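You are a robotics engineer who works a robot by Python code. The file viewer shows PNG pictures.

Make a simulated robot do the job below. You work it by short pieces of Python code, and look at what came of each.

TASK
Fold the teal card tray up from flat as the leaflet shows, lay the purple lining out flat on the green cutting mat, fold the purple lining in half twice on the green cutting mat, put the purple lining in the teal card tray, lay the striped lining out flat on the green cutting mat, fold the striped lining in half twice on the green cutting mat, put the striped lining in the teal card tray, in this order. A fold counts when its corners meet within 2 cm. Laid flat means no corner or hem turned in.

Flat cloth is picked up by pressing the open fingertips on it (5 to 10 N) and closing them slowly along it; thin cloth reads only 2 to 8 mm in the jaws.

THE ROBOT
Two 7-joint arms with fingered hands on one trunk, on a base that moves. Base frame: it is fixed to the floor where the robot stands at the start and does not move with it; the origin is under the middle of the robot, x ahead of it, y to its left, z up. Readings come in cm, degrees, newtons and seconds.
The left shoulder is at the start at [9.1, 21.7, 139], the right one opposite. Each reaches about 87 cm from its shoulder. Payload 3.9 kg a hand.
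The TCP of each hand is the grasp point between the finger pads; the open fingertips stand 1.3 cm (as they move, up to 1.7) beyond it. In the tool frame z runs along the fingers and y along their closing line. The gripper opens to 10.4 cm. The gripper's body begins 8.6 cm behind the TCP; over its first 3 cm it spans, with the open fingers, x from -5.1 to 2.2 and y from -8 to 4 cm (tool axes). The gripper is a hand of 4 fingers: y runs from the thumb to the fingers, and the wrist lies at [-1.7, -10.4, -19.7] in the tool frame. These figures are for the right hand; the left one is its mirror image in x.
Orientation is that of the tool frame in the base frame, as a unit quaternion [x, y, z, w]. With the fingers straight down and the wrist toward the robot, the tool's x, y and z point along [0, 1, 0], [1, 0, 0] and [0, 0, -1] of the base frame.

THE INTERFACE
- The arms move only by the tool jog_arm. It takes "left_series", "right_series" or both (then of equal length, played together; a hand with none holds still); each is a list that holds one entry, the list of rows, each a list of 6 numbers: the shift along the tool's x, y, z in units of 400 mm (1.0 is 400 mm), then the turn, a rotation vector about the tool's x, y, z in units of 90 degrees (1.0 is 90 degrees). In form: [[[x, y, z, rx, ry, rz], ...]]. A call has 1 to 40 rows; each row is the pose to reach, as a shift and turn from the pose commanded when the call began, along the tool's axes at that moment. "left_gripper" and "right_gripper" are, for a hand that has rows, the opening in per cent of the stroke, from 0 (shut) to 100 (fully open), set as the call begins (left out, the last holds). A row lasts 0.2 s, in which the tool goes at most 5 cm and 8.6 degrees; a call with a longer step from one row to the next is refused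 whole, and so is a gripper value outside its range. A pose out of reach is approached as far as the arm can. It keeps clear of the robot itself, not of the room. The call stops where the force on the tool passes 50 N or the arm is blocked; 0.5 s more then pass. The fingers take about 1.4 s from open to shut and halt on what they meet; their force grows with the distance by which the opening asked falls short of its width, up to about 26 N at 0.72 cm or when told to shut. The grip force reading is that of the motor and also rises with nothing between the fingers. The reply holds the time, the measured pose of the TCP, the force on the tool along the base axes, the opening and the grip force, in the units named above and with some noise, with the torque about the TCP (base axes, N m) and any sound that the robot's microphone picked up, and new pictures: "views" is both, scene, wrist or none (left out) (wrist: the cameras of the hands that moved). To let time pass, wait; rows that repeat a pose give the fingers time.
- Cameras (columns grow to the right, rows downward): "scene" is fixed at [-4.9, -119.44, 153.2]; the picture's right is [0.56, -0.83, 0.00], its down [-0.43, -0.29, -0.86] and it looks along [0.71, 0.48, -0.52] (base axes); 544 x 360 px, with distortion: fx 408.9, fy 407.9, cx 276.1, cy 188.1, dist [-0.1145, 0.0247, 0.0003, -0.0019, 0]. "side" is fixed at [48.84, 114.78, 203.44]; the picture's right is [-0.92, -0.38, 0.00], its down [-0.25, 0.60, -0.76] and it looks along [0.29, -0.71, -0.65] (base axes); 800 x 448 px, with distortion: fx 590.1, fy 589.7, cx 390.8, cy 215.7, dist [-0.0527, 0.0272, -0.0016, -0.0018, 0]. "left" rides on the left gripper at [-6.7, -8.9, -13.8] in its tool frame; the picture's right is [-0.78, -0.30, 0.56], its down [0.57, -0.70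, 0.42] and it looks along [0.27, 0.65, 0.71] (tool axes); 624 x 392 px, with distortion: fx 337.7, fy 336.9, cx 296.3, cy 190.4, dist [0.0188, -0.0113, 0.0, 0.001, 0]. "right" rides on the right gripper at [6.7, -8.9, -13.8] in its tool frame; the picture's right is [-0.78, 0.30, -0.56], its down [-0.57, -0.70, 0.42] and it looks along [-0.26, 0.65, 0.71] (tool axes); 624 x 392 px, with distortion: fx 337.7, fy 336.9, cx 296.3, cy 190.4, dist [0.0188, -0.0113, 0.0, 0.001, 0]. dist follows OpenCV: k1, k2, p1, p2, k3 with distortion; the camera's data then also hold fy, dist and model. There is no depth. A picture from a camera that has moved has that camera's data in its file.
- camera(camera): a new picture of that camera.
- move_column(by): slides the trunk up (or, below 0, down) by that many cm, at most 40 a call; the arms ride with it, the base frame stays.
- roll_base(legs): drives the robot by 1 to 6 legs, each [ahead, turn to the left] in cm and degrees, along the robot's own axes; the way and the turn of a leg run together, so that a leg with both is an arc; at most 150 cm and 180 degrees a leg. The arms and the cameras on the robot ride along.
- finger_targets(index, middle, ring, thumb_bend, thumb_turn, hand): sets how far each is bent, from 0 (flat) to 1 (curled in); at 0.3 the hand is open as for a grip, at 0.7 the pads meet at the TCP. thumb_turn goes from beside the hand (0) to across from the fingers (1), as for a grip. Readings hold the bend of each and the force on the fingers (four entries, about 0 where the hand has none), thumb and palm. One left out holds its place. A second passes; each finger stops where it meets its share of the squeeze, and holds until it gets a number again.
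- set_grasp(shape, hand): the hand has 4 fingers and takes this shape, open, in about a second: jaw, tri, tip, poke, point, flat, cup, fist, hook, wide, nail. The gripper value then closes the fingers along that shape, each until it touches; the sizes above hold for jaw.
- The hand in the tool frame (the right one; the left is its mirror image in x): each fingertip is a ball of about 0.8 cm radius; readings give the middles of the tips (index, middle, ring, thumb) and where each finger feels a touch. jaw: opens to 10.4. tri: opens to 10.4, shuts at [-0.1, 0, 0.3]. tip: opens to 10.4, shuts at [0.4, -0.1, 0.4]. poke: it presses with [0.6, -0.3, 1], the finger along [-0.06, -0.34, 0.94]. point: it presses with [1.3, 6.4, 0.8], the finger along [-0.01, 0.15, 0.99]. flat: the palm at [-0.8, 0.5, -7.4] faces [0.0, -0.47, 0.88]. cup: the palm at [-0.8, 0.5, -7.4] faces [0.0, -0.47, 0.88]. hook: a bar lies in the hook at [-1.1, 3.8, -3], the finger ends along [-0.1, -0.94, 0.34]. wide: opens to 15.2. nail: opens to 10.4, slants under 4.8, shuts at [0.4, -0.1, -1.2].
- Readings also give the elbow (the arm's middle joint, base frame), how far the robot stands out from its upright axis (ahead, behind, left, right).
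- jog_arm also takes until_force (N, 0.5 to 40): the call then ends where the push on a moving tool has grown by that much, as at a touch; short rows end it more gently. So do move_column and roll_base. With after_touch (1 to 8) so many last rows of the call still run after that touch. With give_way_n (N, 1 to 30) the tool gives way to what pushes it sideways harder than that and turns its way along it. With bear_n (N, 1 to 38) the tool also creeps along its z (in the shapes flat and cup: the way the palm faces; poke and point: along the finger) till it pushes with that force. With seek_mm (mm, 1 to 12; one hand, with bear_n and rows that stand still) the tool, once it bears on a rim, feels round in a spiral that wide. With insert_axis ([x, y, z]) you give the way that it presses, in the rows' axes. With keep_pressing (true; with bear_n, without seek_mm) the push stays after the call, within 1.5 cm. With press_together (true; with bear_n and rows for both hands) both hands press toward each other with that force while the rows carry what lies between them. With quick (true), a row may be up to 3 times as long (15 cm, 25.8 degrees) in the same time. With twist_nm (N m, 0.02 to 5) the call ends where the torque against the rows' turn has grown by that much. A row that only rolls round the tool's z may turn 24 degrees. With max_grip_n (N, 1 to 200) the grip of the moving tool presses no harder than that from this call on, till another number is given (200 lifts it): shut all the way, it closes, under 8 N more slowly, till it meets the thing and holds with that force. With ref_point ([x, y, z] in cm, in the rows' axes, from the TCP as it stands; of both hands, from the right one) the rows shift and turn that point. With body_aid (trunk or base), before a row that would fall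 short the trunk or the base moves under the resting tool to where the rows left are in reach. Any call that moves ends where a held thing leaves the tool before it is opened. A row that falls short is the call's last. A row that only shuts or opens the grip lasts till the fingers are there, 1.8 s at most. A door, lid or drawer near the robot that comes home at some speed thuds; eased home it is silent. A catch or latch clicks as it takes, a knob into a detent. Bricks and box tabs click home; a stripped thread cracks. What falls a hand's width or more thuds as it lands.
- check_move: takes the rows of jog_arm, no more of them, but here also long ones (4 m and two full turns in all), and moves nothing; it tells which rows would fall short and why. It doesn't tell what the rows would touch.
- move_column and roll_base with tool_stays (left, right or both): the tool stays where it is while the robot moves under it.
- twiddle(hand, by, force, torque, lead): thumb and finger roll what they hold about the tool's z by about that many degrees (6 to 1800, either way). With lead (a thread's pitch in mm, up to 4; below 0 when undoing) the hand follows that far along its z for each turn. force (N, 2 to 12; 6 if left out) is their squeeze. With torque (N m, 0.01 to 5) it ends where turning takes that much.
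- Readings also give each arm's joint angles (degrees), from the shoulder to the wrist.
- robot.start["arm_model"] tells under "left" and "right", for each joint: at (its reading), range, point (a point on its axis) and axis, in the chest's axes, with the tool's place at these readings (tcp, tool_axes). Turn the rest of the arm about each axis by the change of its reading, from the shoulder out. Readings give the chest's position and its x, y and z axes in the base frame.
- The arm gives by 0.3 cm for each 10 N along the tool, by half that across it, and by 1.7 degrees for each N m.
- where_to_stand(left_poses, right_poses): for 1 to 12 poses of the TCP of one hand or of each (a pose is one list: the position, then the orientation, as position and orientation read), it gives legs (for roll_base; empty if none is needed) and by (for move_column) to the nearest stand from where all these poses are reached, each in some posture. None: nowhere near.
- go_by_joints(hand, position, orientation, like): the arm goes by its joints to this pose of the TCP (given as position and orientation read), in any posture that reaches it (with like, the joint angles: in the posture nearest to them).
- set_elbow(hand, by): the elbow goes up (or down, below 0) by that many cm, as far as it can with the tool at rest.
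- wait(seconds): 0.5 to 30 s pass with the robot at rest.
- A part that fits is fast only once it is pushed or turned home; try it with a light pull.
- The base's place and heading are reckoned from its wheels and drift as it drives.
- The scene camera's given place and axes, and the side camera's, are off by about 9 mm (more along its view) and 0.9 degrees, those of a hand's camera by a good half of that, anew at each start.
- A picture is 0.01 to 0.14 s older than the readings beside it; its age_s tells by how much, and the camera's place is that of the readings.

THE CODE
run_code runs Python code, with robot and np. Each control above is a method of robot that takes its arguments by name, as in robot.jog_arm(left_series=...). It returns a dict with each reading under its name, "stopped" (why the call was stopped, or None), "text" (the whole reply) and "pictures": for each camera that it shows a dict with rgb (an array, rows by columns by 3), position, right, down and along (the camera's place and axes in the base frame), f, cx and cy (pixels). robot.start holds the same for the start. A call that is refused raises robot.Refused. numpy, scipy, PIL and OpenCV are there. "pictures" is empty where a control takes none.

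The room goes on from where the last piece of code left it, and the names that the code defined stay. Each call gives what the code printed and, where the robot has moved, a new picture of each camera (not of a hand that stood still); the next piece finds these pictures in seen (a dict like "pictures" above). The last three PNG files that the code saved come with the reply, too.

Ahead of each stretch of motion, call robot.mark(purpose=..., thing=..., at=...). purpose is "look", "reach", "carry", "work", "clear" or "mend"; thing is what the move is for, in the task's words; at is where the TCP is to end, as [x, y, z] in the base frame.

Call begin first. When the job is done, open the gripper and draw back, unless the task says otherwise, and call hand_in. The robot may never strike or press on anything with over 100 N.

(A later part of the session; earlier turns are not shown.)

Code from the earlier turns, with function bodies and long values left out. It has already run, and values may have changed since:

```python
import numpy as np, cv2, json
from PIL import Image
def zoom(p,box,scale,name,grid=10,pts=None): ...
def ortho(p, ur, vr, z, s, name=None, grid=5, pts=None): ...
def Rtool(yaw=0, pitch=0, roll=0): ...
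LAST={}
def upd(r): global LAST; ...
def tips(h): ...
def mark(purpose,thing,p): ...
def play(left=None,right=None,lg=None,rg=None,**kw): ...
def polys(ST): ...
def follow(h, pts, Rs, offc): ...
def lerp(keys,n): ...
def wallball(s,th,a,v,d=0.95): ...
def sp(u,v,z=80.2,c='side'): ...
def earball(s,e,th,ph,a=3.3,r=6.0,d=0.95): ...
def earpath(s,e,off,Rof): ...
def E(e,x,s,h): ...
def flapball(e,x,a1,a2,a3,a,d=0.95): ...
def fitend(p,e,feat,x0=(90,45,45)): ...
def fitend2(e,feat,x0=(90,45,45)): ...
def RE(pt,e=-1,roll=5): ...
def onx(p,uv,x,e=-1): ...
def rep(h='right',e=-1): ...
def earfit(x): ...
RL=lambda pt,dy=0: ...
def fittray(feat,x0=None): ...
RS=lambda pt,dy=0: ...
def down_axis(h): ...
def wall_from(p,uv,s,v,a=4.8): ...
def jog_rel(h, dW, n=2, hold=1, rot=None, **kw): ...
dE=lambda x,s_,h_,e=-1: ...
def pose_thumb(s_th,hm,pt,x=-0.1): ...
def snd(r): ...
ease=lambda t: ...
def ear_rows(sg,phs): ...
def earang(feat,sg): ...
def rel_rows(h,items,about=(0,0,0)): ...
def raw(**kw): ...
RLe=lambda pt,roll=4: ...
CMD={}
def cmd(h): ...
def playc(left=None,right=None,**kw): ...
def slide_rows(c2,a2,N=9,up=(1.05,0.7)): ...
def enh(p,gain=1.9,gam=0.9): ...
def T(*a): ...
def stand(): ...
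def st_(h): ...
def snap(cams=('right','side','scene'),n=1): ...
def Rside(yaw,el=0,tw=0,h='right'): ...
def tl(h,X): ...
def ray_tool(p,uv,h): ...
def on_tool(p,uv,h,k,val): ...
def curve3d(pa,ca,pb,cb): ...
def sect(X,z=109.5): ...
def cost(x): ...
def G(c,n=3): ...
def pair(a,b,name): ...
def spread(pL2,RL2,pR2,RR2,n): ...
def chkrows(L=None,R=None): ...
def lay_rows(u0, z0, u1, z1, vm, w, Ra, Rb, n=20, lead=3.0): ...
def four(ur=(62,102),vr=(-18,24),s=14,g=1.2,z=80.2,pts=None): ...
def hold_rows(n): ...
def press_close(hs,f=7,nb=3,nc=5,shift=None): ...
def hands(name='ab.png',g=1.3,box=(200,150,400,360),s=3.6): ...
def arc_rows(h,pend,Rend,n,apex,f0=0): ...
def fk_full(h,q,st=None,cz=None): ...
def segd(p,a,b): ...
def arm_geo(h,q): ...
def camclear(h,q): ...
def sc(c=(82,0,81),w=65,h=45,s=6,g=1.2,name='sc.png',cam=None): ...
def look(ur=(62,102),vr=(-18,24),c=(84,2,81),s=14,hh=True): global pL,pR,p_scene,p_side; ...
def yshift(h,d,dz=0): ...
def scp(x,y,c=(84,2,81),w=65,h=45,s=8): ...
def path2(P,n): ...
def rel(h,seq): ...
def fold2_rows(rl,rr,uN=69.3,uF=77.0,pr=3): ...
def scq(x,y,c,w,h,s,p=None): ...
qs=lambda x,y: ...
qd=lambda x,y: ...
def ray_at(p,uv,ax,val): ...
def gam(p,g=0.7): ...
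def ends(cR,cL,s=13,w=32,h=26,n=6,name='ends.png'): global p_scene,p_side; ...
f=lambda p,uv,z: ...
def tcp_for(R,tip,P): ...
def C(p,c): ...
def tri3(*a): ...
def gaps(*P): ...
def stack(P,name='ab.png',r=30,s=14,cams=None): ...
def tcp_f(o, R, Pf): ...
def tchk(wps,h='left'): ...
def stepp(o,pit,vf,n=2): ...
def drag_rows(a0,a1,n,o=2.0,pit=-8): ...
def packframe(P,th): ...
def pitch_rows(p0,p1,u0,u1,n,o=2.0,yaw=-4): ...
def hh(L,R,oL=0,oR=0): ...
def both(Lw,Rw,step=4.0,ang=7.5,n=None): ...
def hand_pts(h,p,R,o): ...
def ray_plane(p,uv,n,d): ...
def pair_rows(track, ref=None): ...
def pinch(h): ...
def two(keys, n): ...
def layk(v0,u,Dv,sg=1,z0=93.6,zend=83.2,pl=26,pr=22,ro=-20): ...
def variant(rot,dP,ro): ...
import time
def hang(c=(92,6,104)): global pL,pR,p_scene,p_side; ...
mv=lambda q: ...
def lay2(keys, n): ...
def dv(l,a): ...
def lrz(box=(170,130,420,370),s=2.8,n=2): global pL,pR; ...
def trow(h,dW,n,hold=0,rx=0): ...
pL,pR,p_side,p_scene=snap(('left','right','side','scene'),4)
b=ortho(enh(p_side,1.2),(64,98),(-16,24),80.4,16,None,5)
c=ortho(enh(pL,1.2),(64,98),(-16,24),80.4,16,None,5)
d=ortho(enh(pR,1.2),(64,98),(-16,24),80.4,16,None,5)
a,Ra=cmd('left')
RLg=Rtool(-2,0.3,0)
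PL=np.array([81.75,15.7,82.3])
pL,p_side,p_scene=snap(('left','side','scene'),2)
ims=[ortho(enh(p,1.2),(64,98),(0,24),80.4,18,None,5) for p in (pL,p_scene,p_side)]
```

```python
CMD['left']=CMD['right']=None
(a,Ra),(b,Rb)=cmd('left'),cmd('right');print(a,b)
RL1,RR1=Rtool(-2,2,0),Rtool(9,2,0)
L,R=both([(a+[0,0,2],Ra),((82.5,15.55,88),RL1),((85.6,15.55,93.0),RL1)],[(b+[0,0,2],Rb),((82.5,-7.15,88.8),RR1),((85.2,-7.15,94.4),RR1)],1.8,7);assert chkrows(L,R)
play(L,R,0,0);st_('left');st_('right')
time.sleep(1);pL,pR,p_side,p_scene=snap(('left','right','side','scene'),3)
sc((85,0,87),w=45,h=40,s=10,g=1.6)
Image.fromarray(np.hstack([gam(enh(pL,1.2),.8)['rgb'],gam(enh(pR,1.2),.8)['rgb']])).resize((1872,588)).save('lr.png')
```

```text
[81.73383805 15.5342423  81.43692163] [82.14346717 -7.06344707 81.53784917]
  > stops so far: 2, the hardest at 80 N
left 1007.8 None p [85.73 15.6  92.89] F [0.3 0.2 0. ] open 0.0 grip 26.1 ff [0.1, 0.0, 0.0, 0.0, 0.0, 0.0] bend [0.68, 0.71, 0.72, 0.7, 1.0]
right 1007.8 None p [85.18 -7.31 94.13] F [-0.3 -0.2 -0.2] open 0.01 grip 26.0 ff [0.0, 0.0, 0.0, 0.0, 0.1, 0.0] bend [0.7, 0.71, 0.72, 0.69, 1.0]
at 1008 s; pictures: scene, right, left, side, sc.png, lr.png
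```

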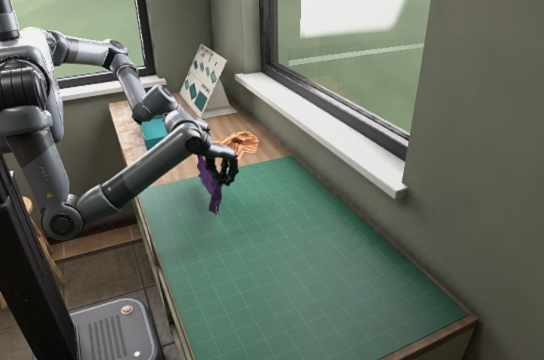

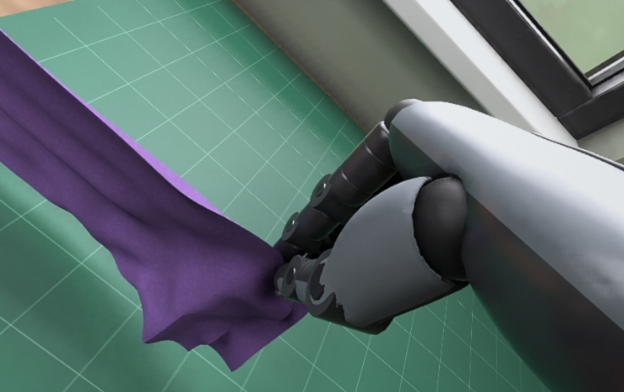

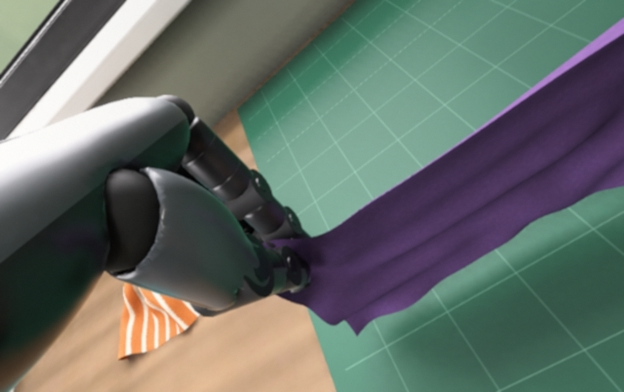

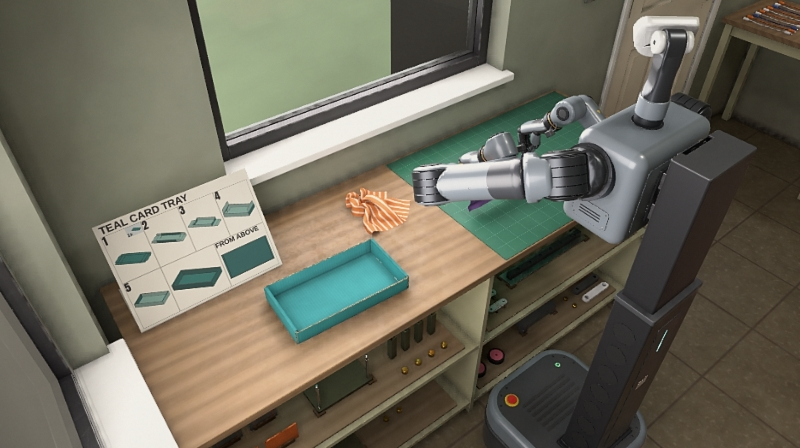

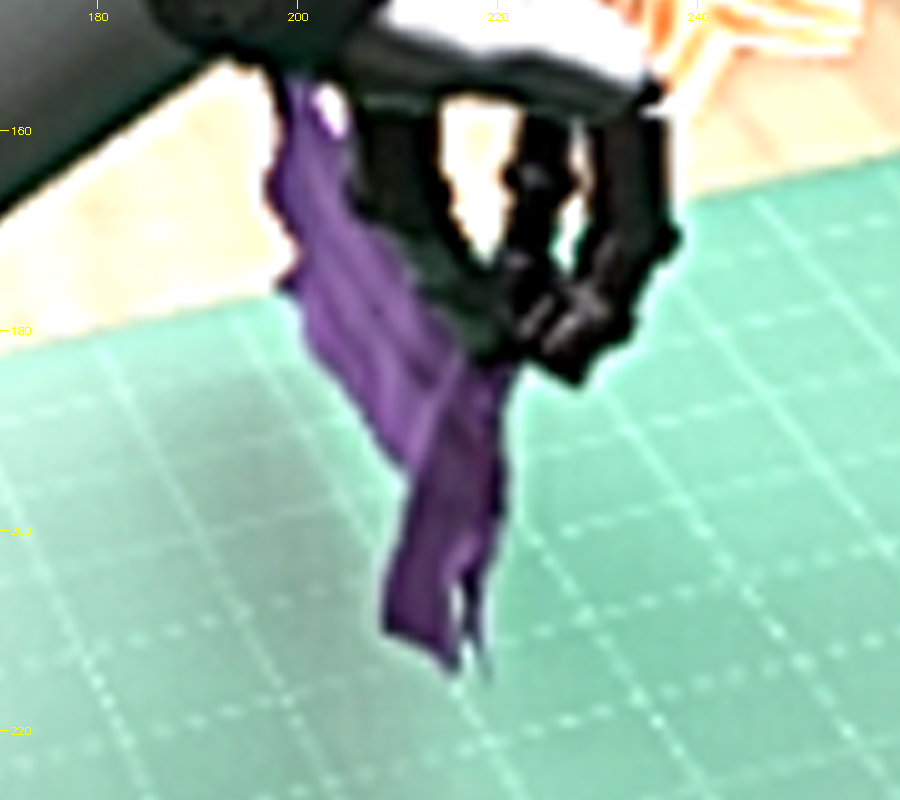

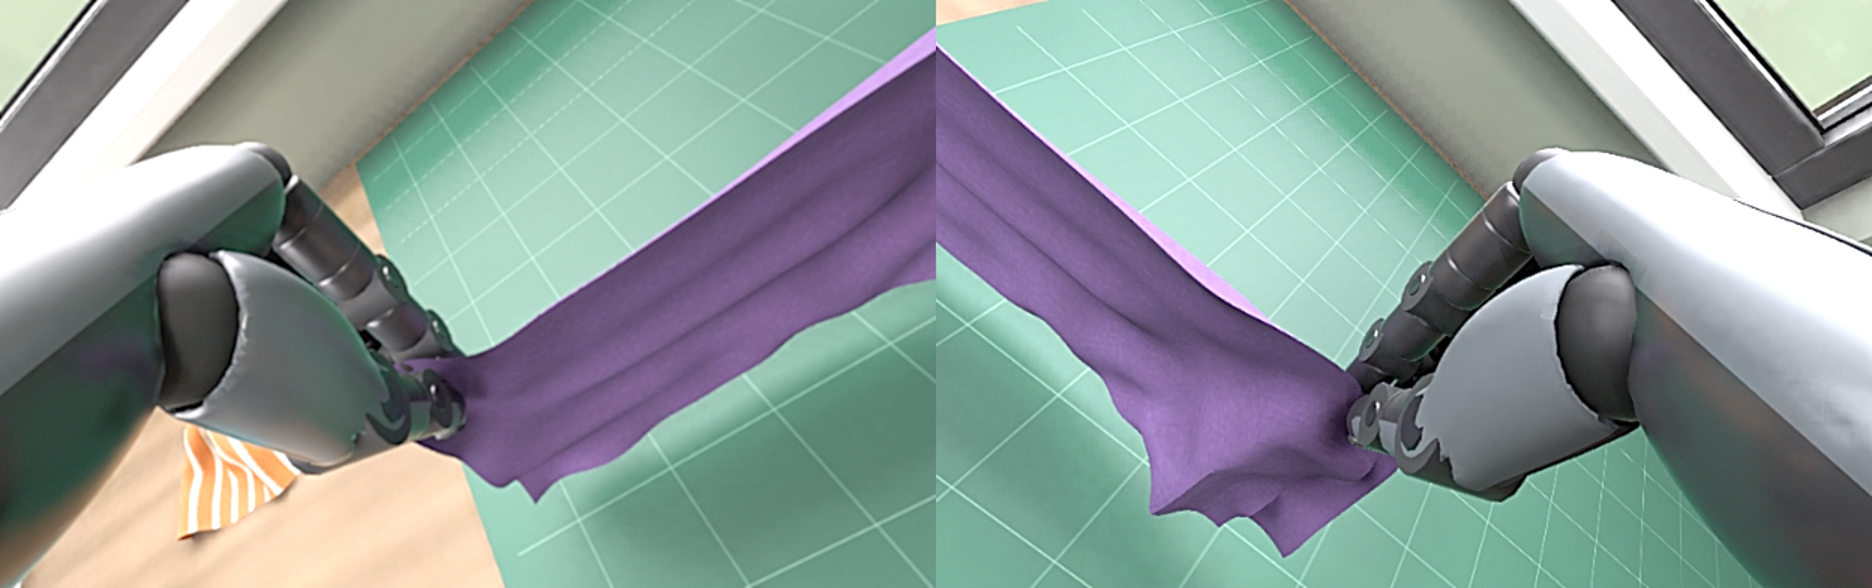

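```python
zoom(gam(enh(pR,1.4),0.7),(100,240,330,392),5,'a.png',10)
print('flute',T((pR,(146,343)),(p_scene,(208.7,210))))
print('C',T((pR,(190,351)),(p_scene,(215.7,214))))
print('D',T((pR,(233,371)),(p_scene,(219.2,215.5))))
print('B',T((pL,(358,335)),(p_scene,(198,175.5))),T((pL,(358,335)),(p_side,(469,211))))
```

```text
flute (array([80.7, -5. , 82.6]), array([[ 0.8, -0.8],
       [-0.2,  0.1]]))
C (array([82. , -7.8, 82.5]), array([[ 1.1, -1.3],
       [-0.3,  0.1]]))
D (array([ 82.2, -10.8,  83.8]), array([[ 0.6, -0.8],
       [-0.2,  0.1]]))
B (array([84.2, 17.8, 82.2]), array([[ 0.1,  0.2],
       [ 0. , -0. ]])) (array([83.9, 17.6, 82.8]), array([[ 1.4,  1.2],
       [-0.3, -0.2]]))
at 1008 s; pictures: a.png
```

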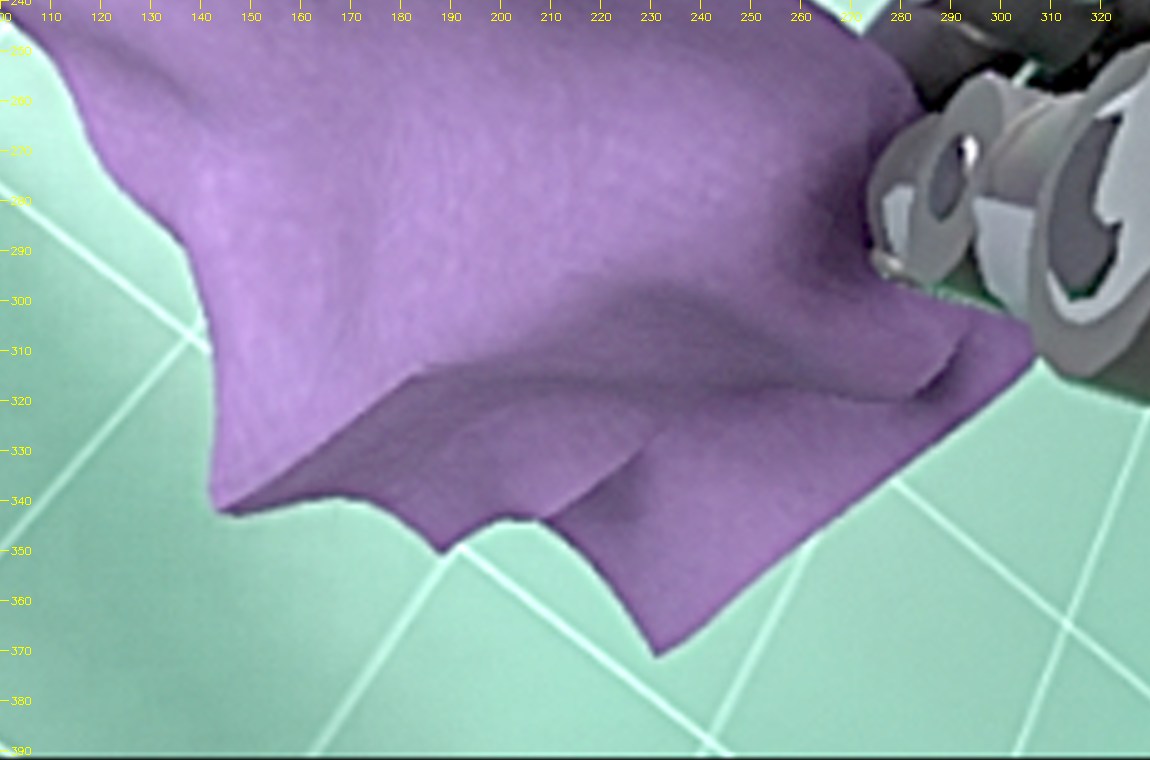

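```python
path1=[(0.6,93.0,4),(-1.5,91.8,7),(-4,90.7,11),(-7,89.6,16),(-10,87.7,22),(-12.5,85.4,27),(-14.7,83.4,31),(-16.5,82.7,32)]
K=[]
for i,(du,z,pt) in enumerate(path1):
    f=i/(len(path1)-1);dz=-1.1*(1-f**2)
    K.append(((85.6+du,4.2,z+0.1*(1-f)),np.array([0.4+0.9*f,22.75,dz]),Rtool(-2,pt,0),Rtool(9,pt,0)))
L,R=lay2(K,18);assert chkrows(L,R) and min(hh(L,R))[0]>2.5
mark('work','purple lining',R[-1][0])
play(L,R);st_('left');st_('right')
look(ur=(60,94),vr=(-16,24),c=(76,0,81),s=14)
Image.fromarray(np.hstack([gam(enh(pL,1.2),.8)['rgb'],gam(enh(pR,1.2),.8)['rgb']])).resize((1872,588)).save('lr.png')
```

```text
> stops so far: 2, the hardest at 80 N
left 1012.4 None p [69.66 15.67 82.6 ] F [ 0.  -0.7  0.5] open 0.0 grip 25.9 ff [0.1, 0.0, 0.0, 0.0, 0.0, 0.0] bend [0.69, 0.71, 0.72, 0.7, 1.0]
right 1012.4 None p [68.45 -7.12 82.55] F [-0.6 -0.4  0.2] open 0.01 grip 26.2 ff [0.1, 0.0, 0.0, 0.0, 0.1, 0.0] bend [0.7, 0.71, 0.72, 0.69, 1.0]
at 1012 s; pictures: scene, right, left, side, four.png, sc.png, lr.png
```

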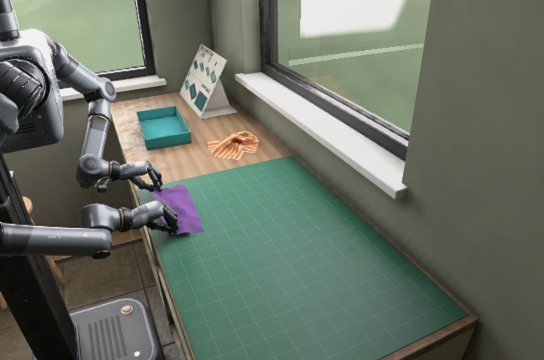

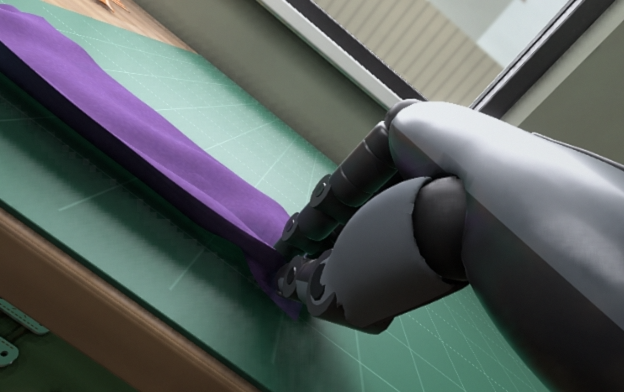

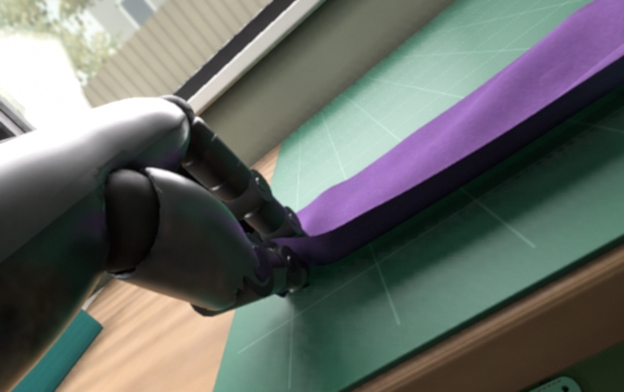

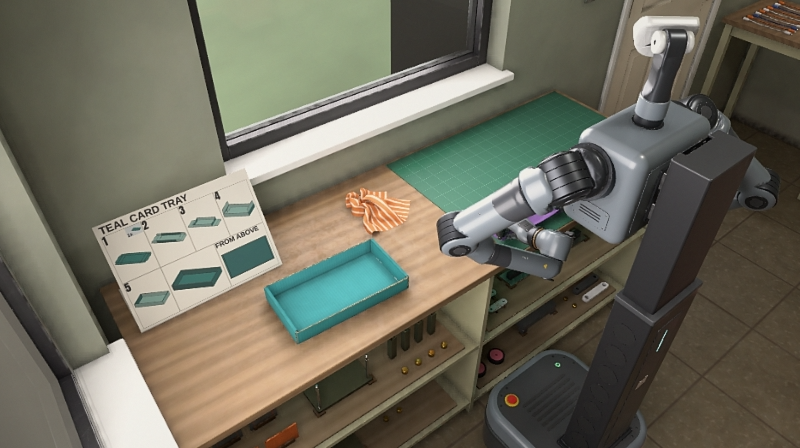

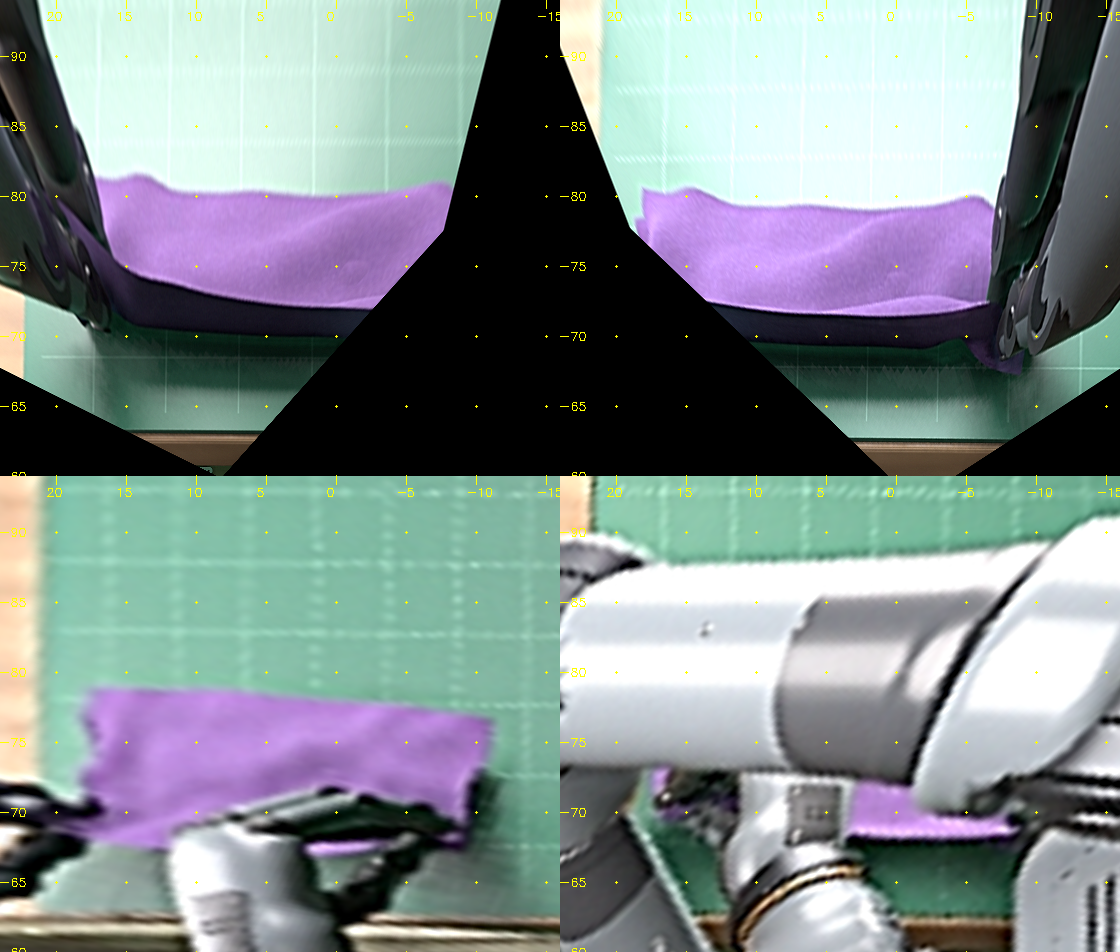

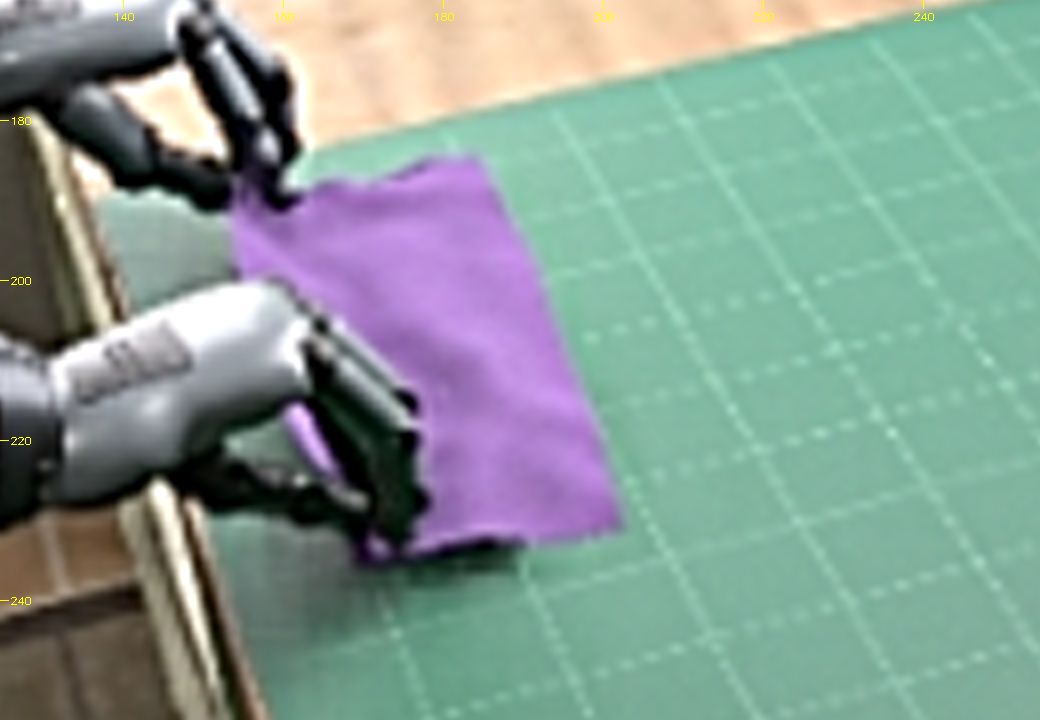

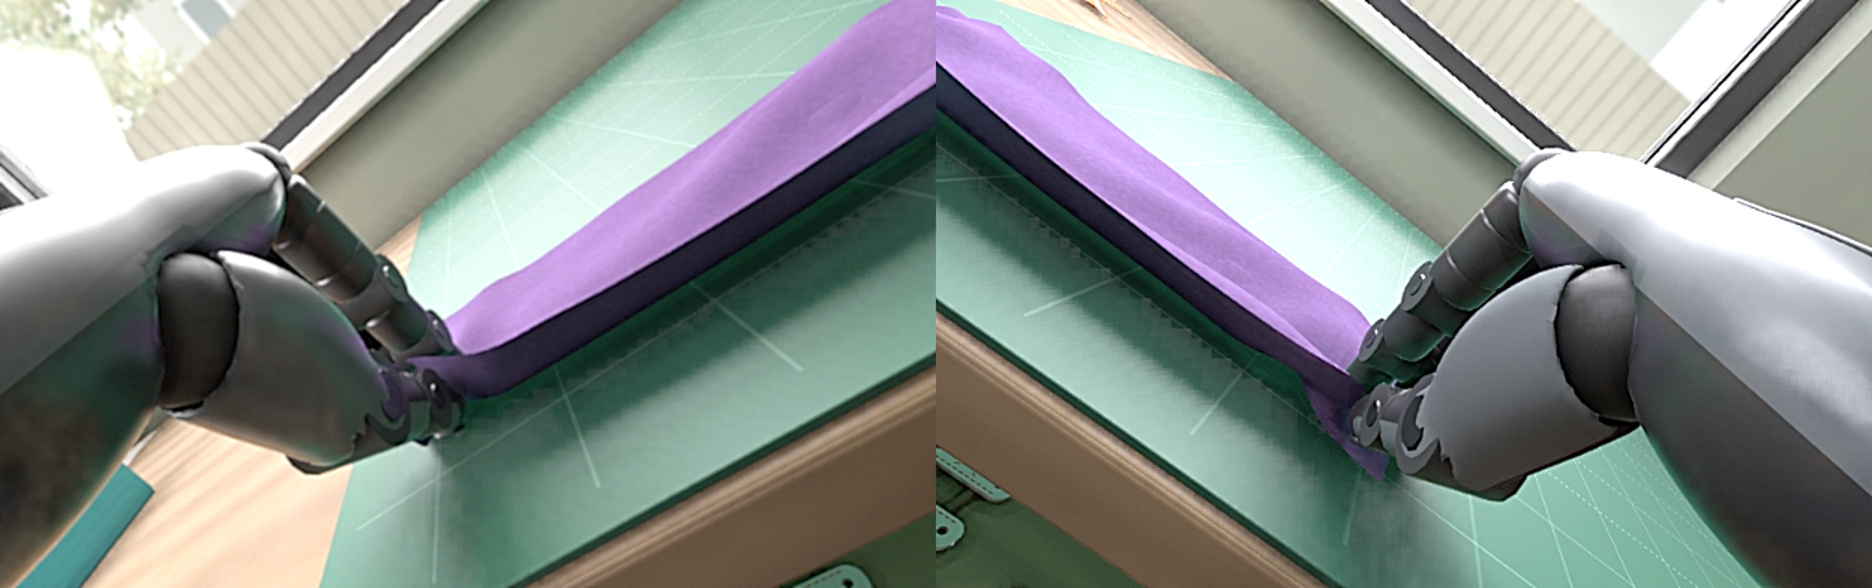

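```python
pR=G('right',8);p_scene=G('scene',10)
zoom(gam(enh(pR,1.8),0.6),(180,190,360,340),6,'a.png',10)
zoom(gam(enh(p_scene,1.4),0.8),(160,215,210,245),22,'b.png',5)
```

```text
at 1012 s; pictures: a.png, b.png
```

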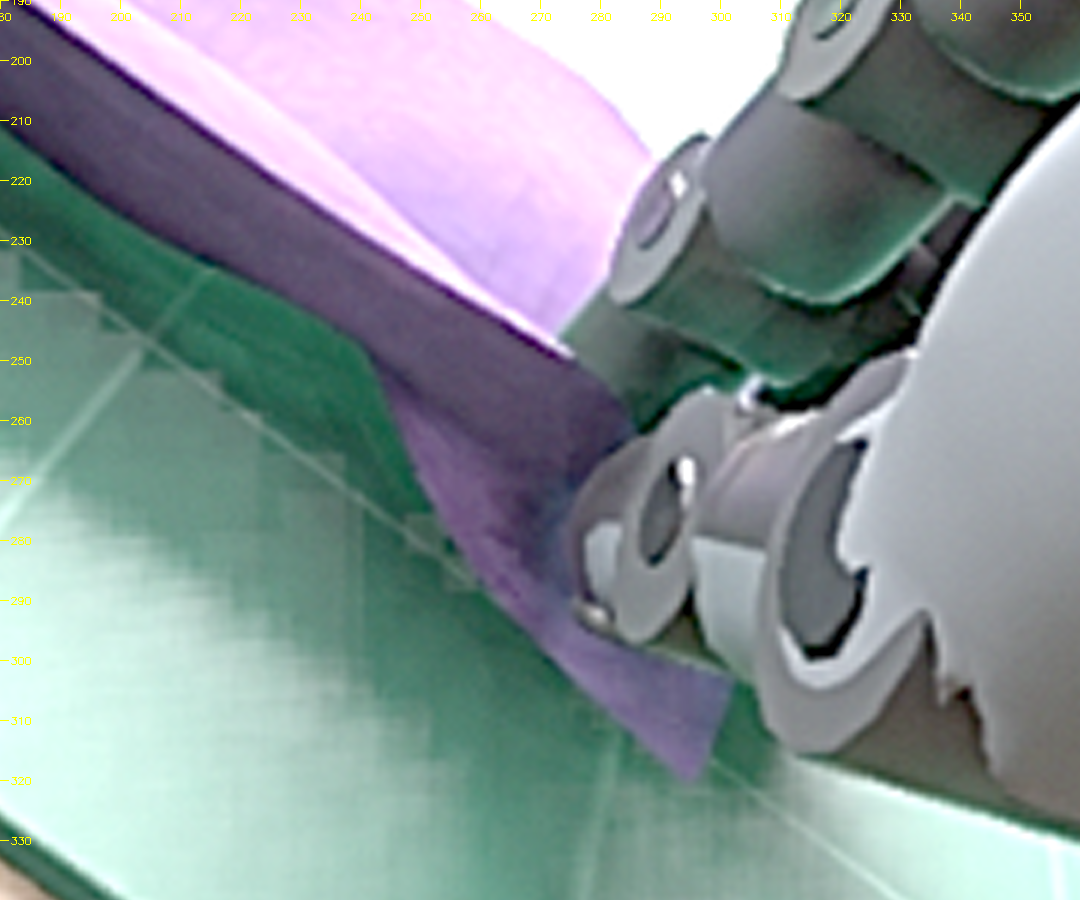

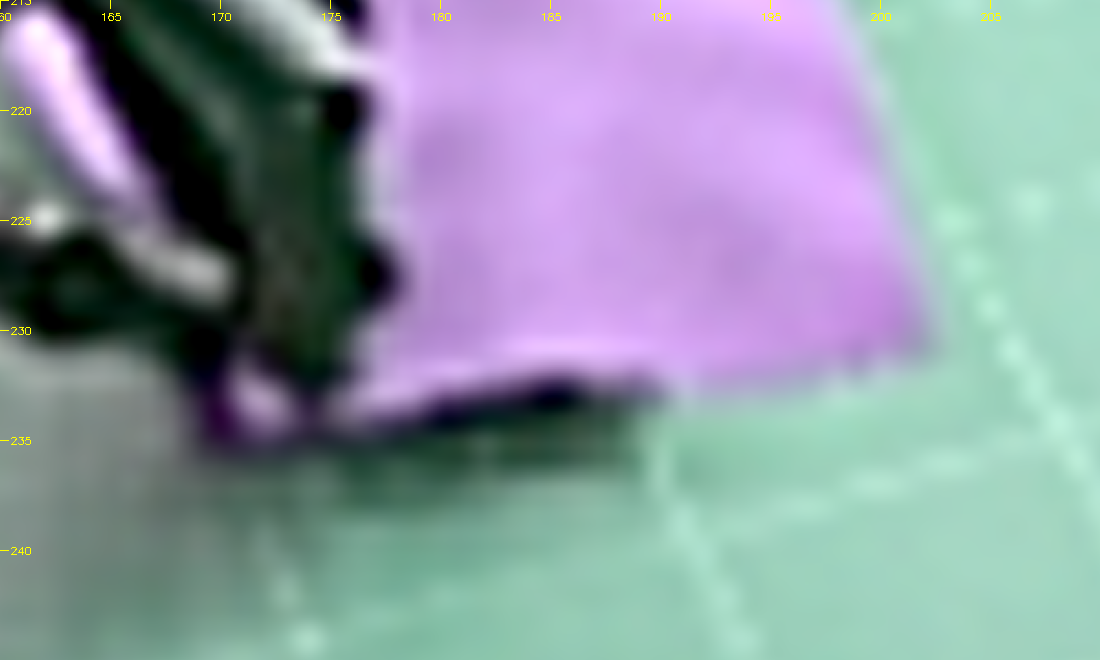

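```python
D1=np.array([0.4,22.75,-1.0])
K=[((72,4.2,88),np.array([1.0,22.75,-0.5]),Rtool(-2,38,0),Rtool(9,38,0)),((79,4.2,92.5),D1,Rtool(-2,50,0),Rtool(9,50,0)),((85,4.2,94),D1,Rtool(-2,60,0),Rtool(9,60,0))]
L,R=lay2(K,12);assert chkrows(L,R) and min(hh(L,R))[0]>2.5
mark('mend','purple lining',R[-1][0])
play(L,R);st_('left');st_('right');print(LAST['right_joint angles'])
time.sleep(1);pL,pR,p_side,p_scene=snap(('left','right','side','scene'),3)
sc((85,0,87),w=45,h=40,s=10,g=1.6)
Image.fromarray(np.hstack([gam(enh(pL,1.2),.8)['rgb'],gam(enh(pR,1.2),.8)['rgb']])).resize((1872,588)).save('lr.png')
```

```text
> stops so far: 2, the hardest at 80 N
left 1015.8 None p [85.21 15.69 93.62] F [ 0.8 -0.2 -0.2] open 0.0 grip 25.9 ff [0.1, 0.0, 0.0, 0.0, 0.1, 0.1] bend [0.69, 0.71, 0.72, 0.7, 1.0]
right 1015.8 None p [84.82 -7.28 94.73] F [0.4 0.8 0.3] open 0.01 grip 25.9 ff [0.0, 0.1, 0.0, 0.0, 0.0, 0.1] bend [0.7, 0.71, 0.72, 0.69, 1.0]
[-20.0, 39.3, -19.5, 106.0, -126.2, -26.7, 156.6]
at 1016 s; pictures: scene, right, left, side, sc.png, lr.png
```

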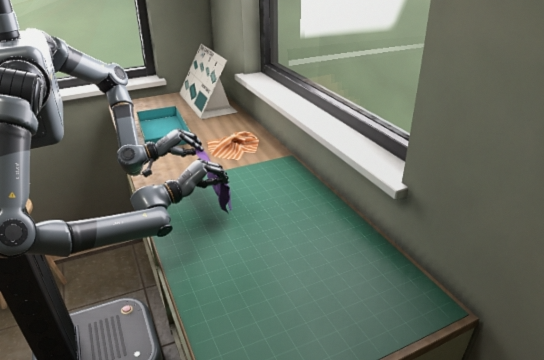

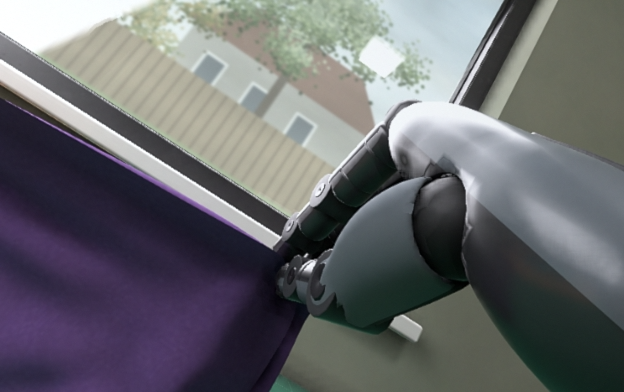

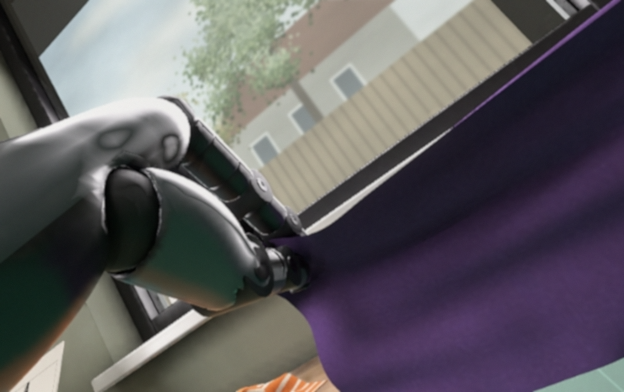

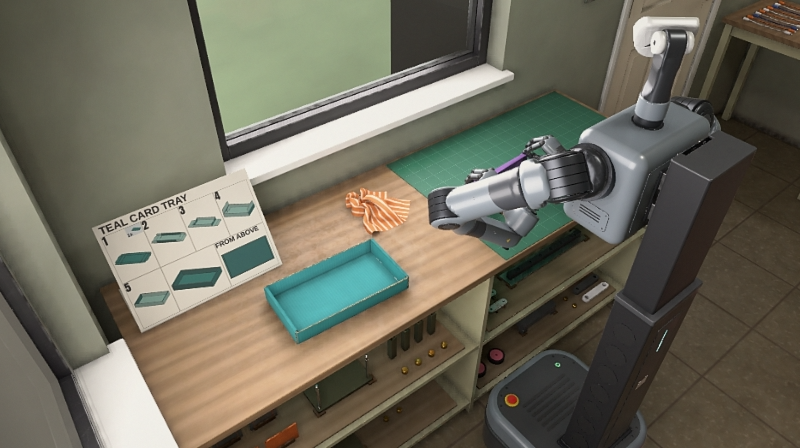

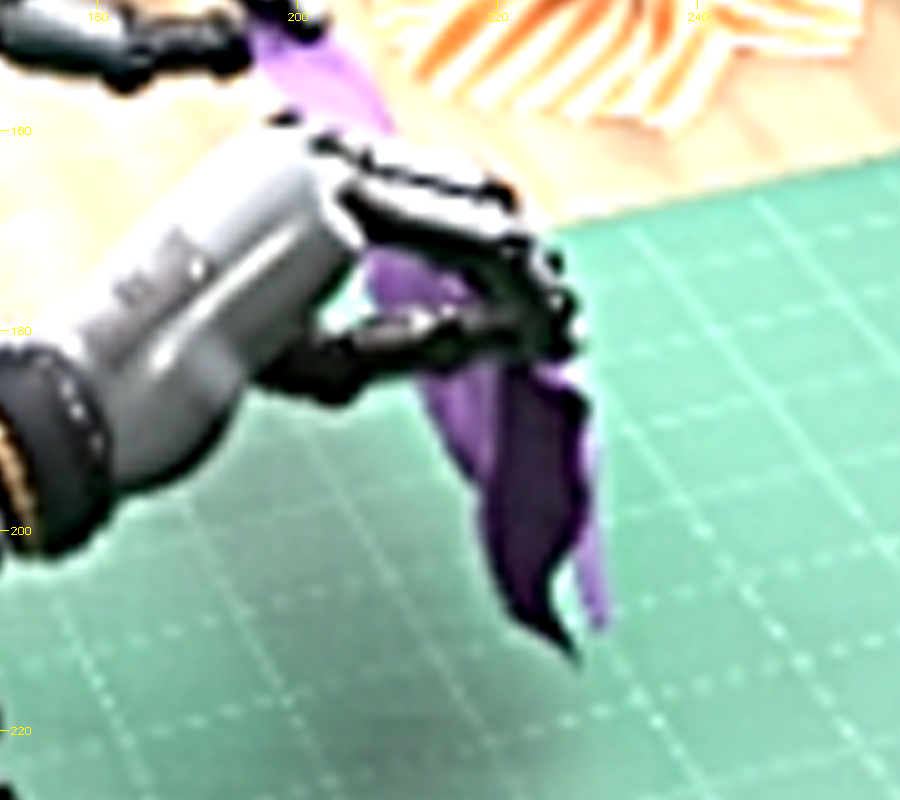

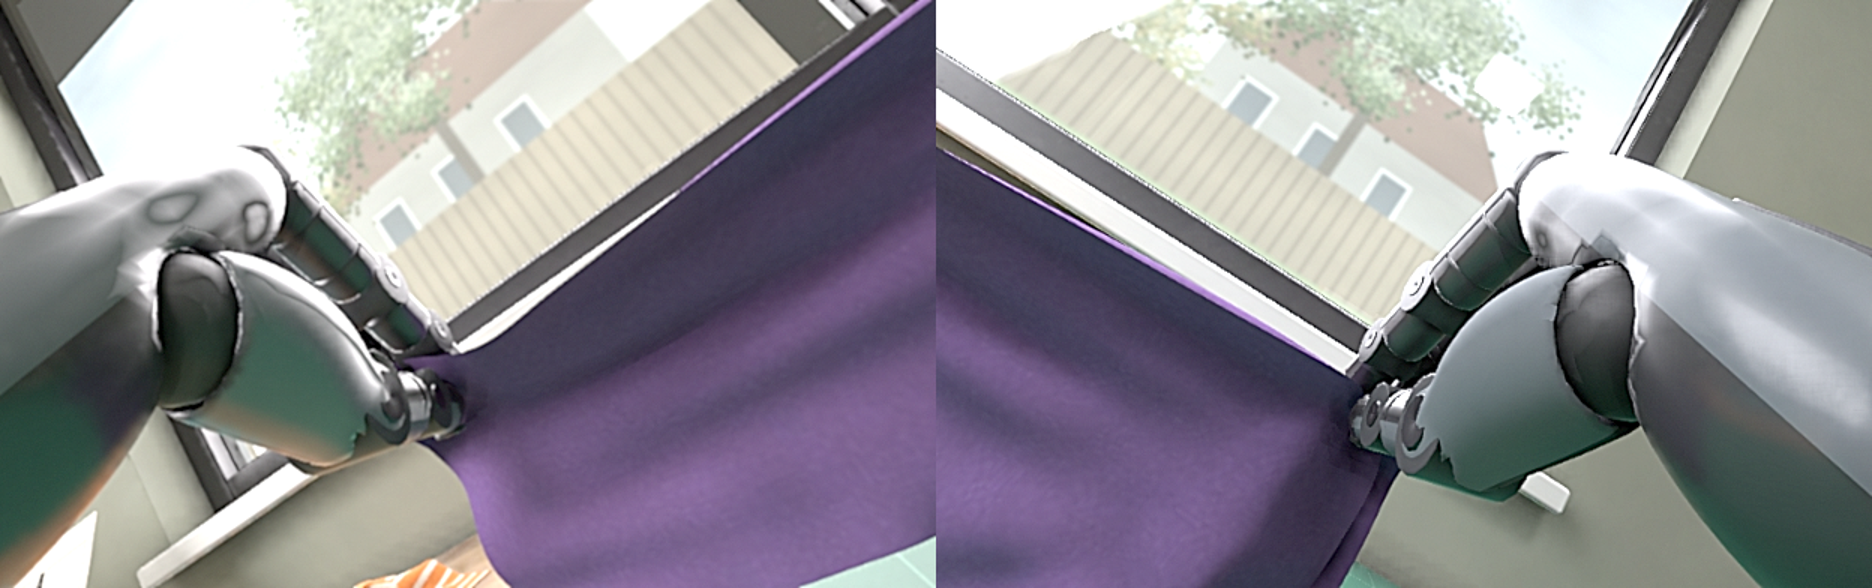

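```python
path2_=[(85.6,92.2,60),(83,90.8,59),(79.3,89.6,55),(76,87.7,48),(73.4,85.4,41),(71.2,83.5,35),(69.4,82.7,32)]
K=[]
for i,(u,z,pt) in enumerate(path2_):
    f=i/(len(path2_)-1);dz=-1.1*(1-f**2)
    K.append(((u,4.2,z),np.array([0.4+0.9*f,22.75,dz]),Rtool(-2,pt,0),Rtool(9,pt,0)))
L,R=lay2(K,18);assert chkrows(L,R) and min(hh(L,R))[0]>2.5
mark('work','purple lining',R[-1][0])
play(L,R);st_('left');st_('right')
look(ur=(60,94),vr=(-16,24),c=(76,0,81),s=14)
Image.fromarray(np.hstack([gam(enh(pL,1.2),.8)['rgb'],gam(enh(pR,1.2),.8)['rgb']])).resize((1872,588)).save('lr.png')
```

```text
> stops so far: 2, the hardest at 80 N
left 1020.3 None p [70.02 15.32 82.58] F [-1.  -0.6  0.7] open 0.0 grip 26.2 ff [0.1, 0.0, 0.0, 0.0, 0.0, 0.1] bend [0.69, 0.71, 0.72, 0.7, 1.0]
right 1020.3 None p [68.94 -7.24 82.64] F [-0.1  0.4  0.6] open 0.01 grip 26.4 ff [0.0, 0.0, 0.1, 0.0, 0.0, 0.1] bend [0.7, 0.71, 0.72, 0.69, 1.0]
at 1020 s; pictures: scene, right, left, side, four.png, sc.png, lr.png
```

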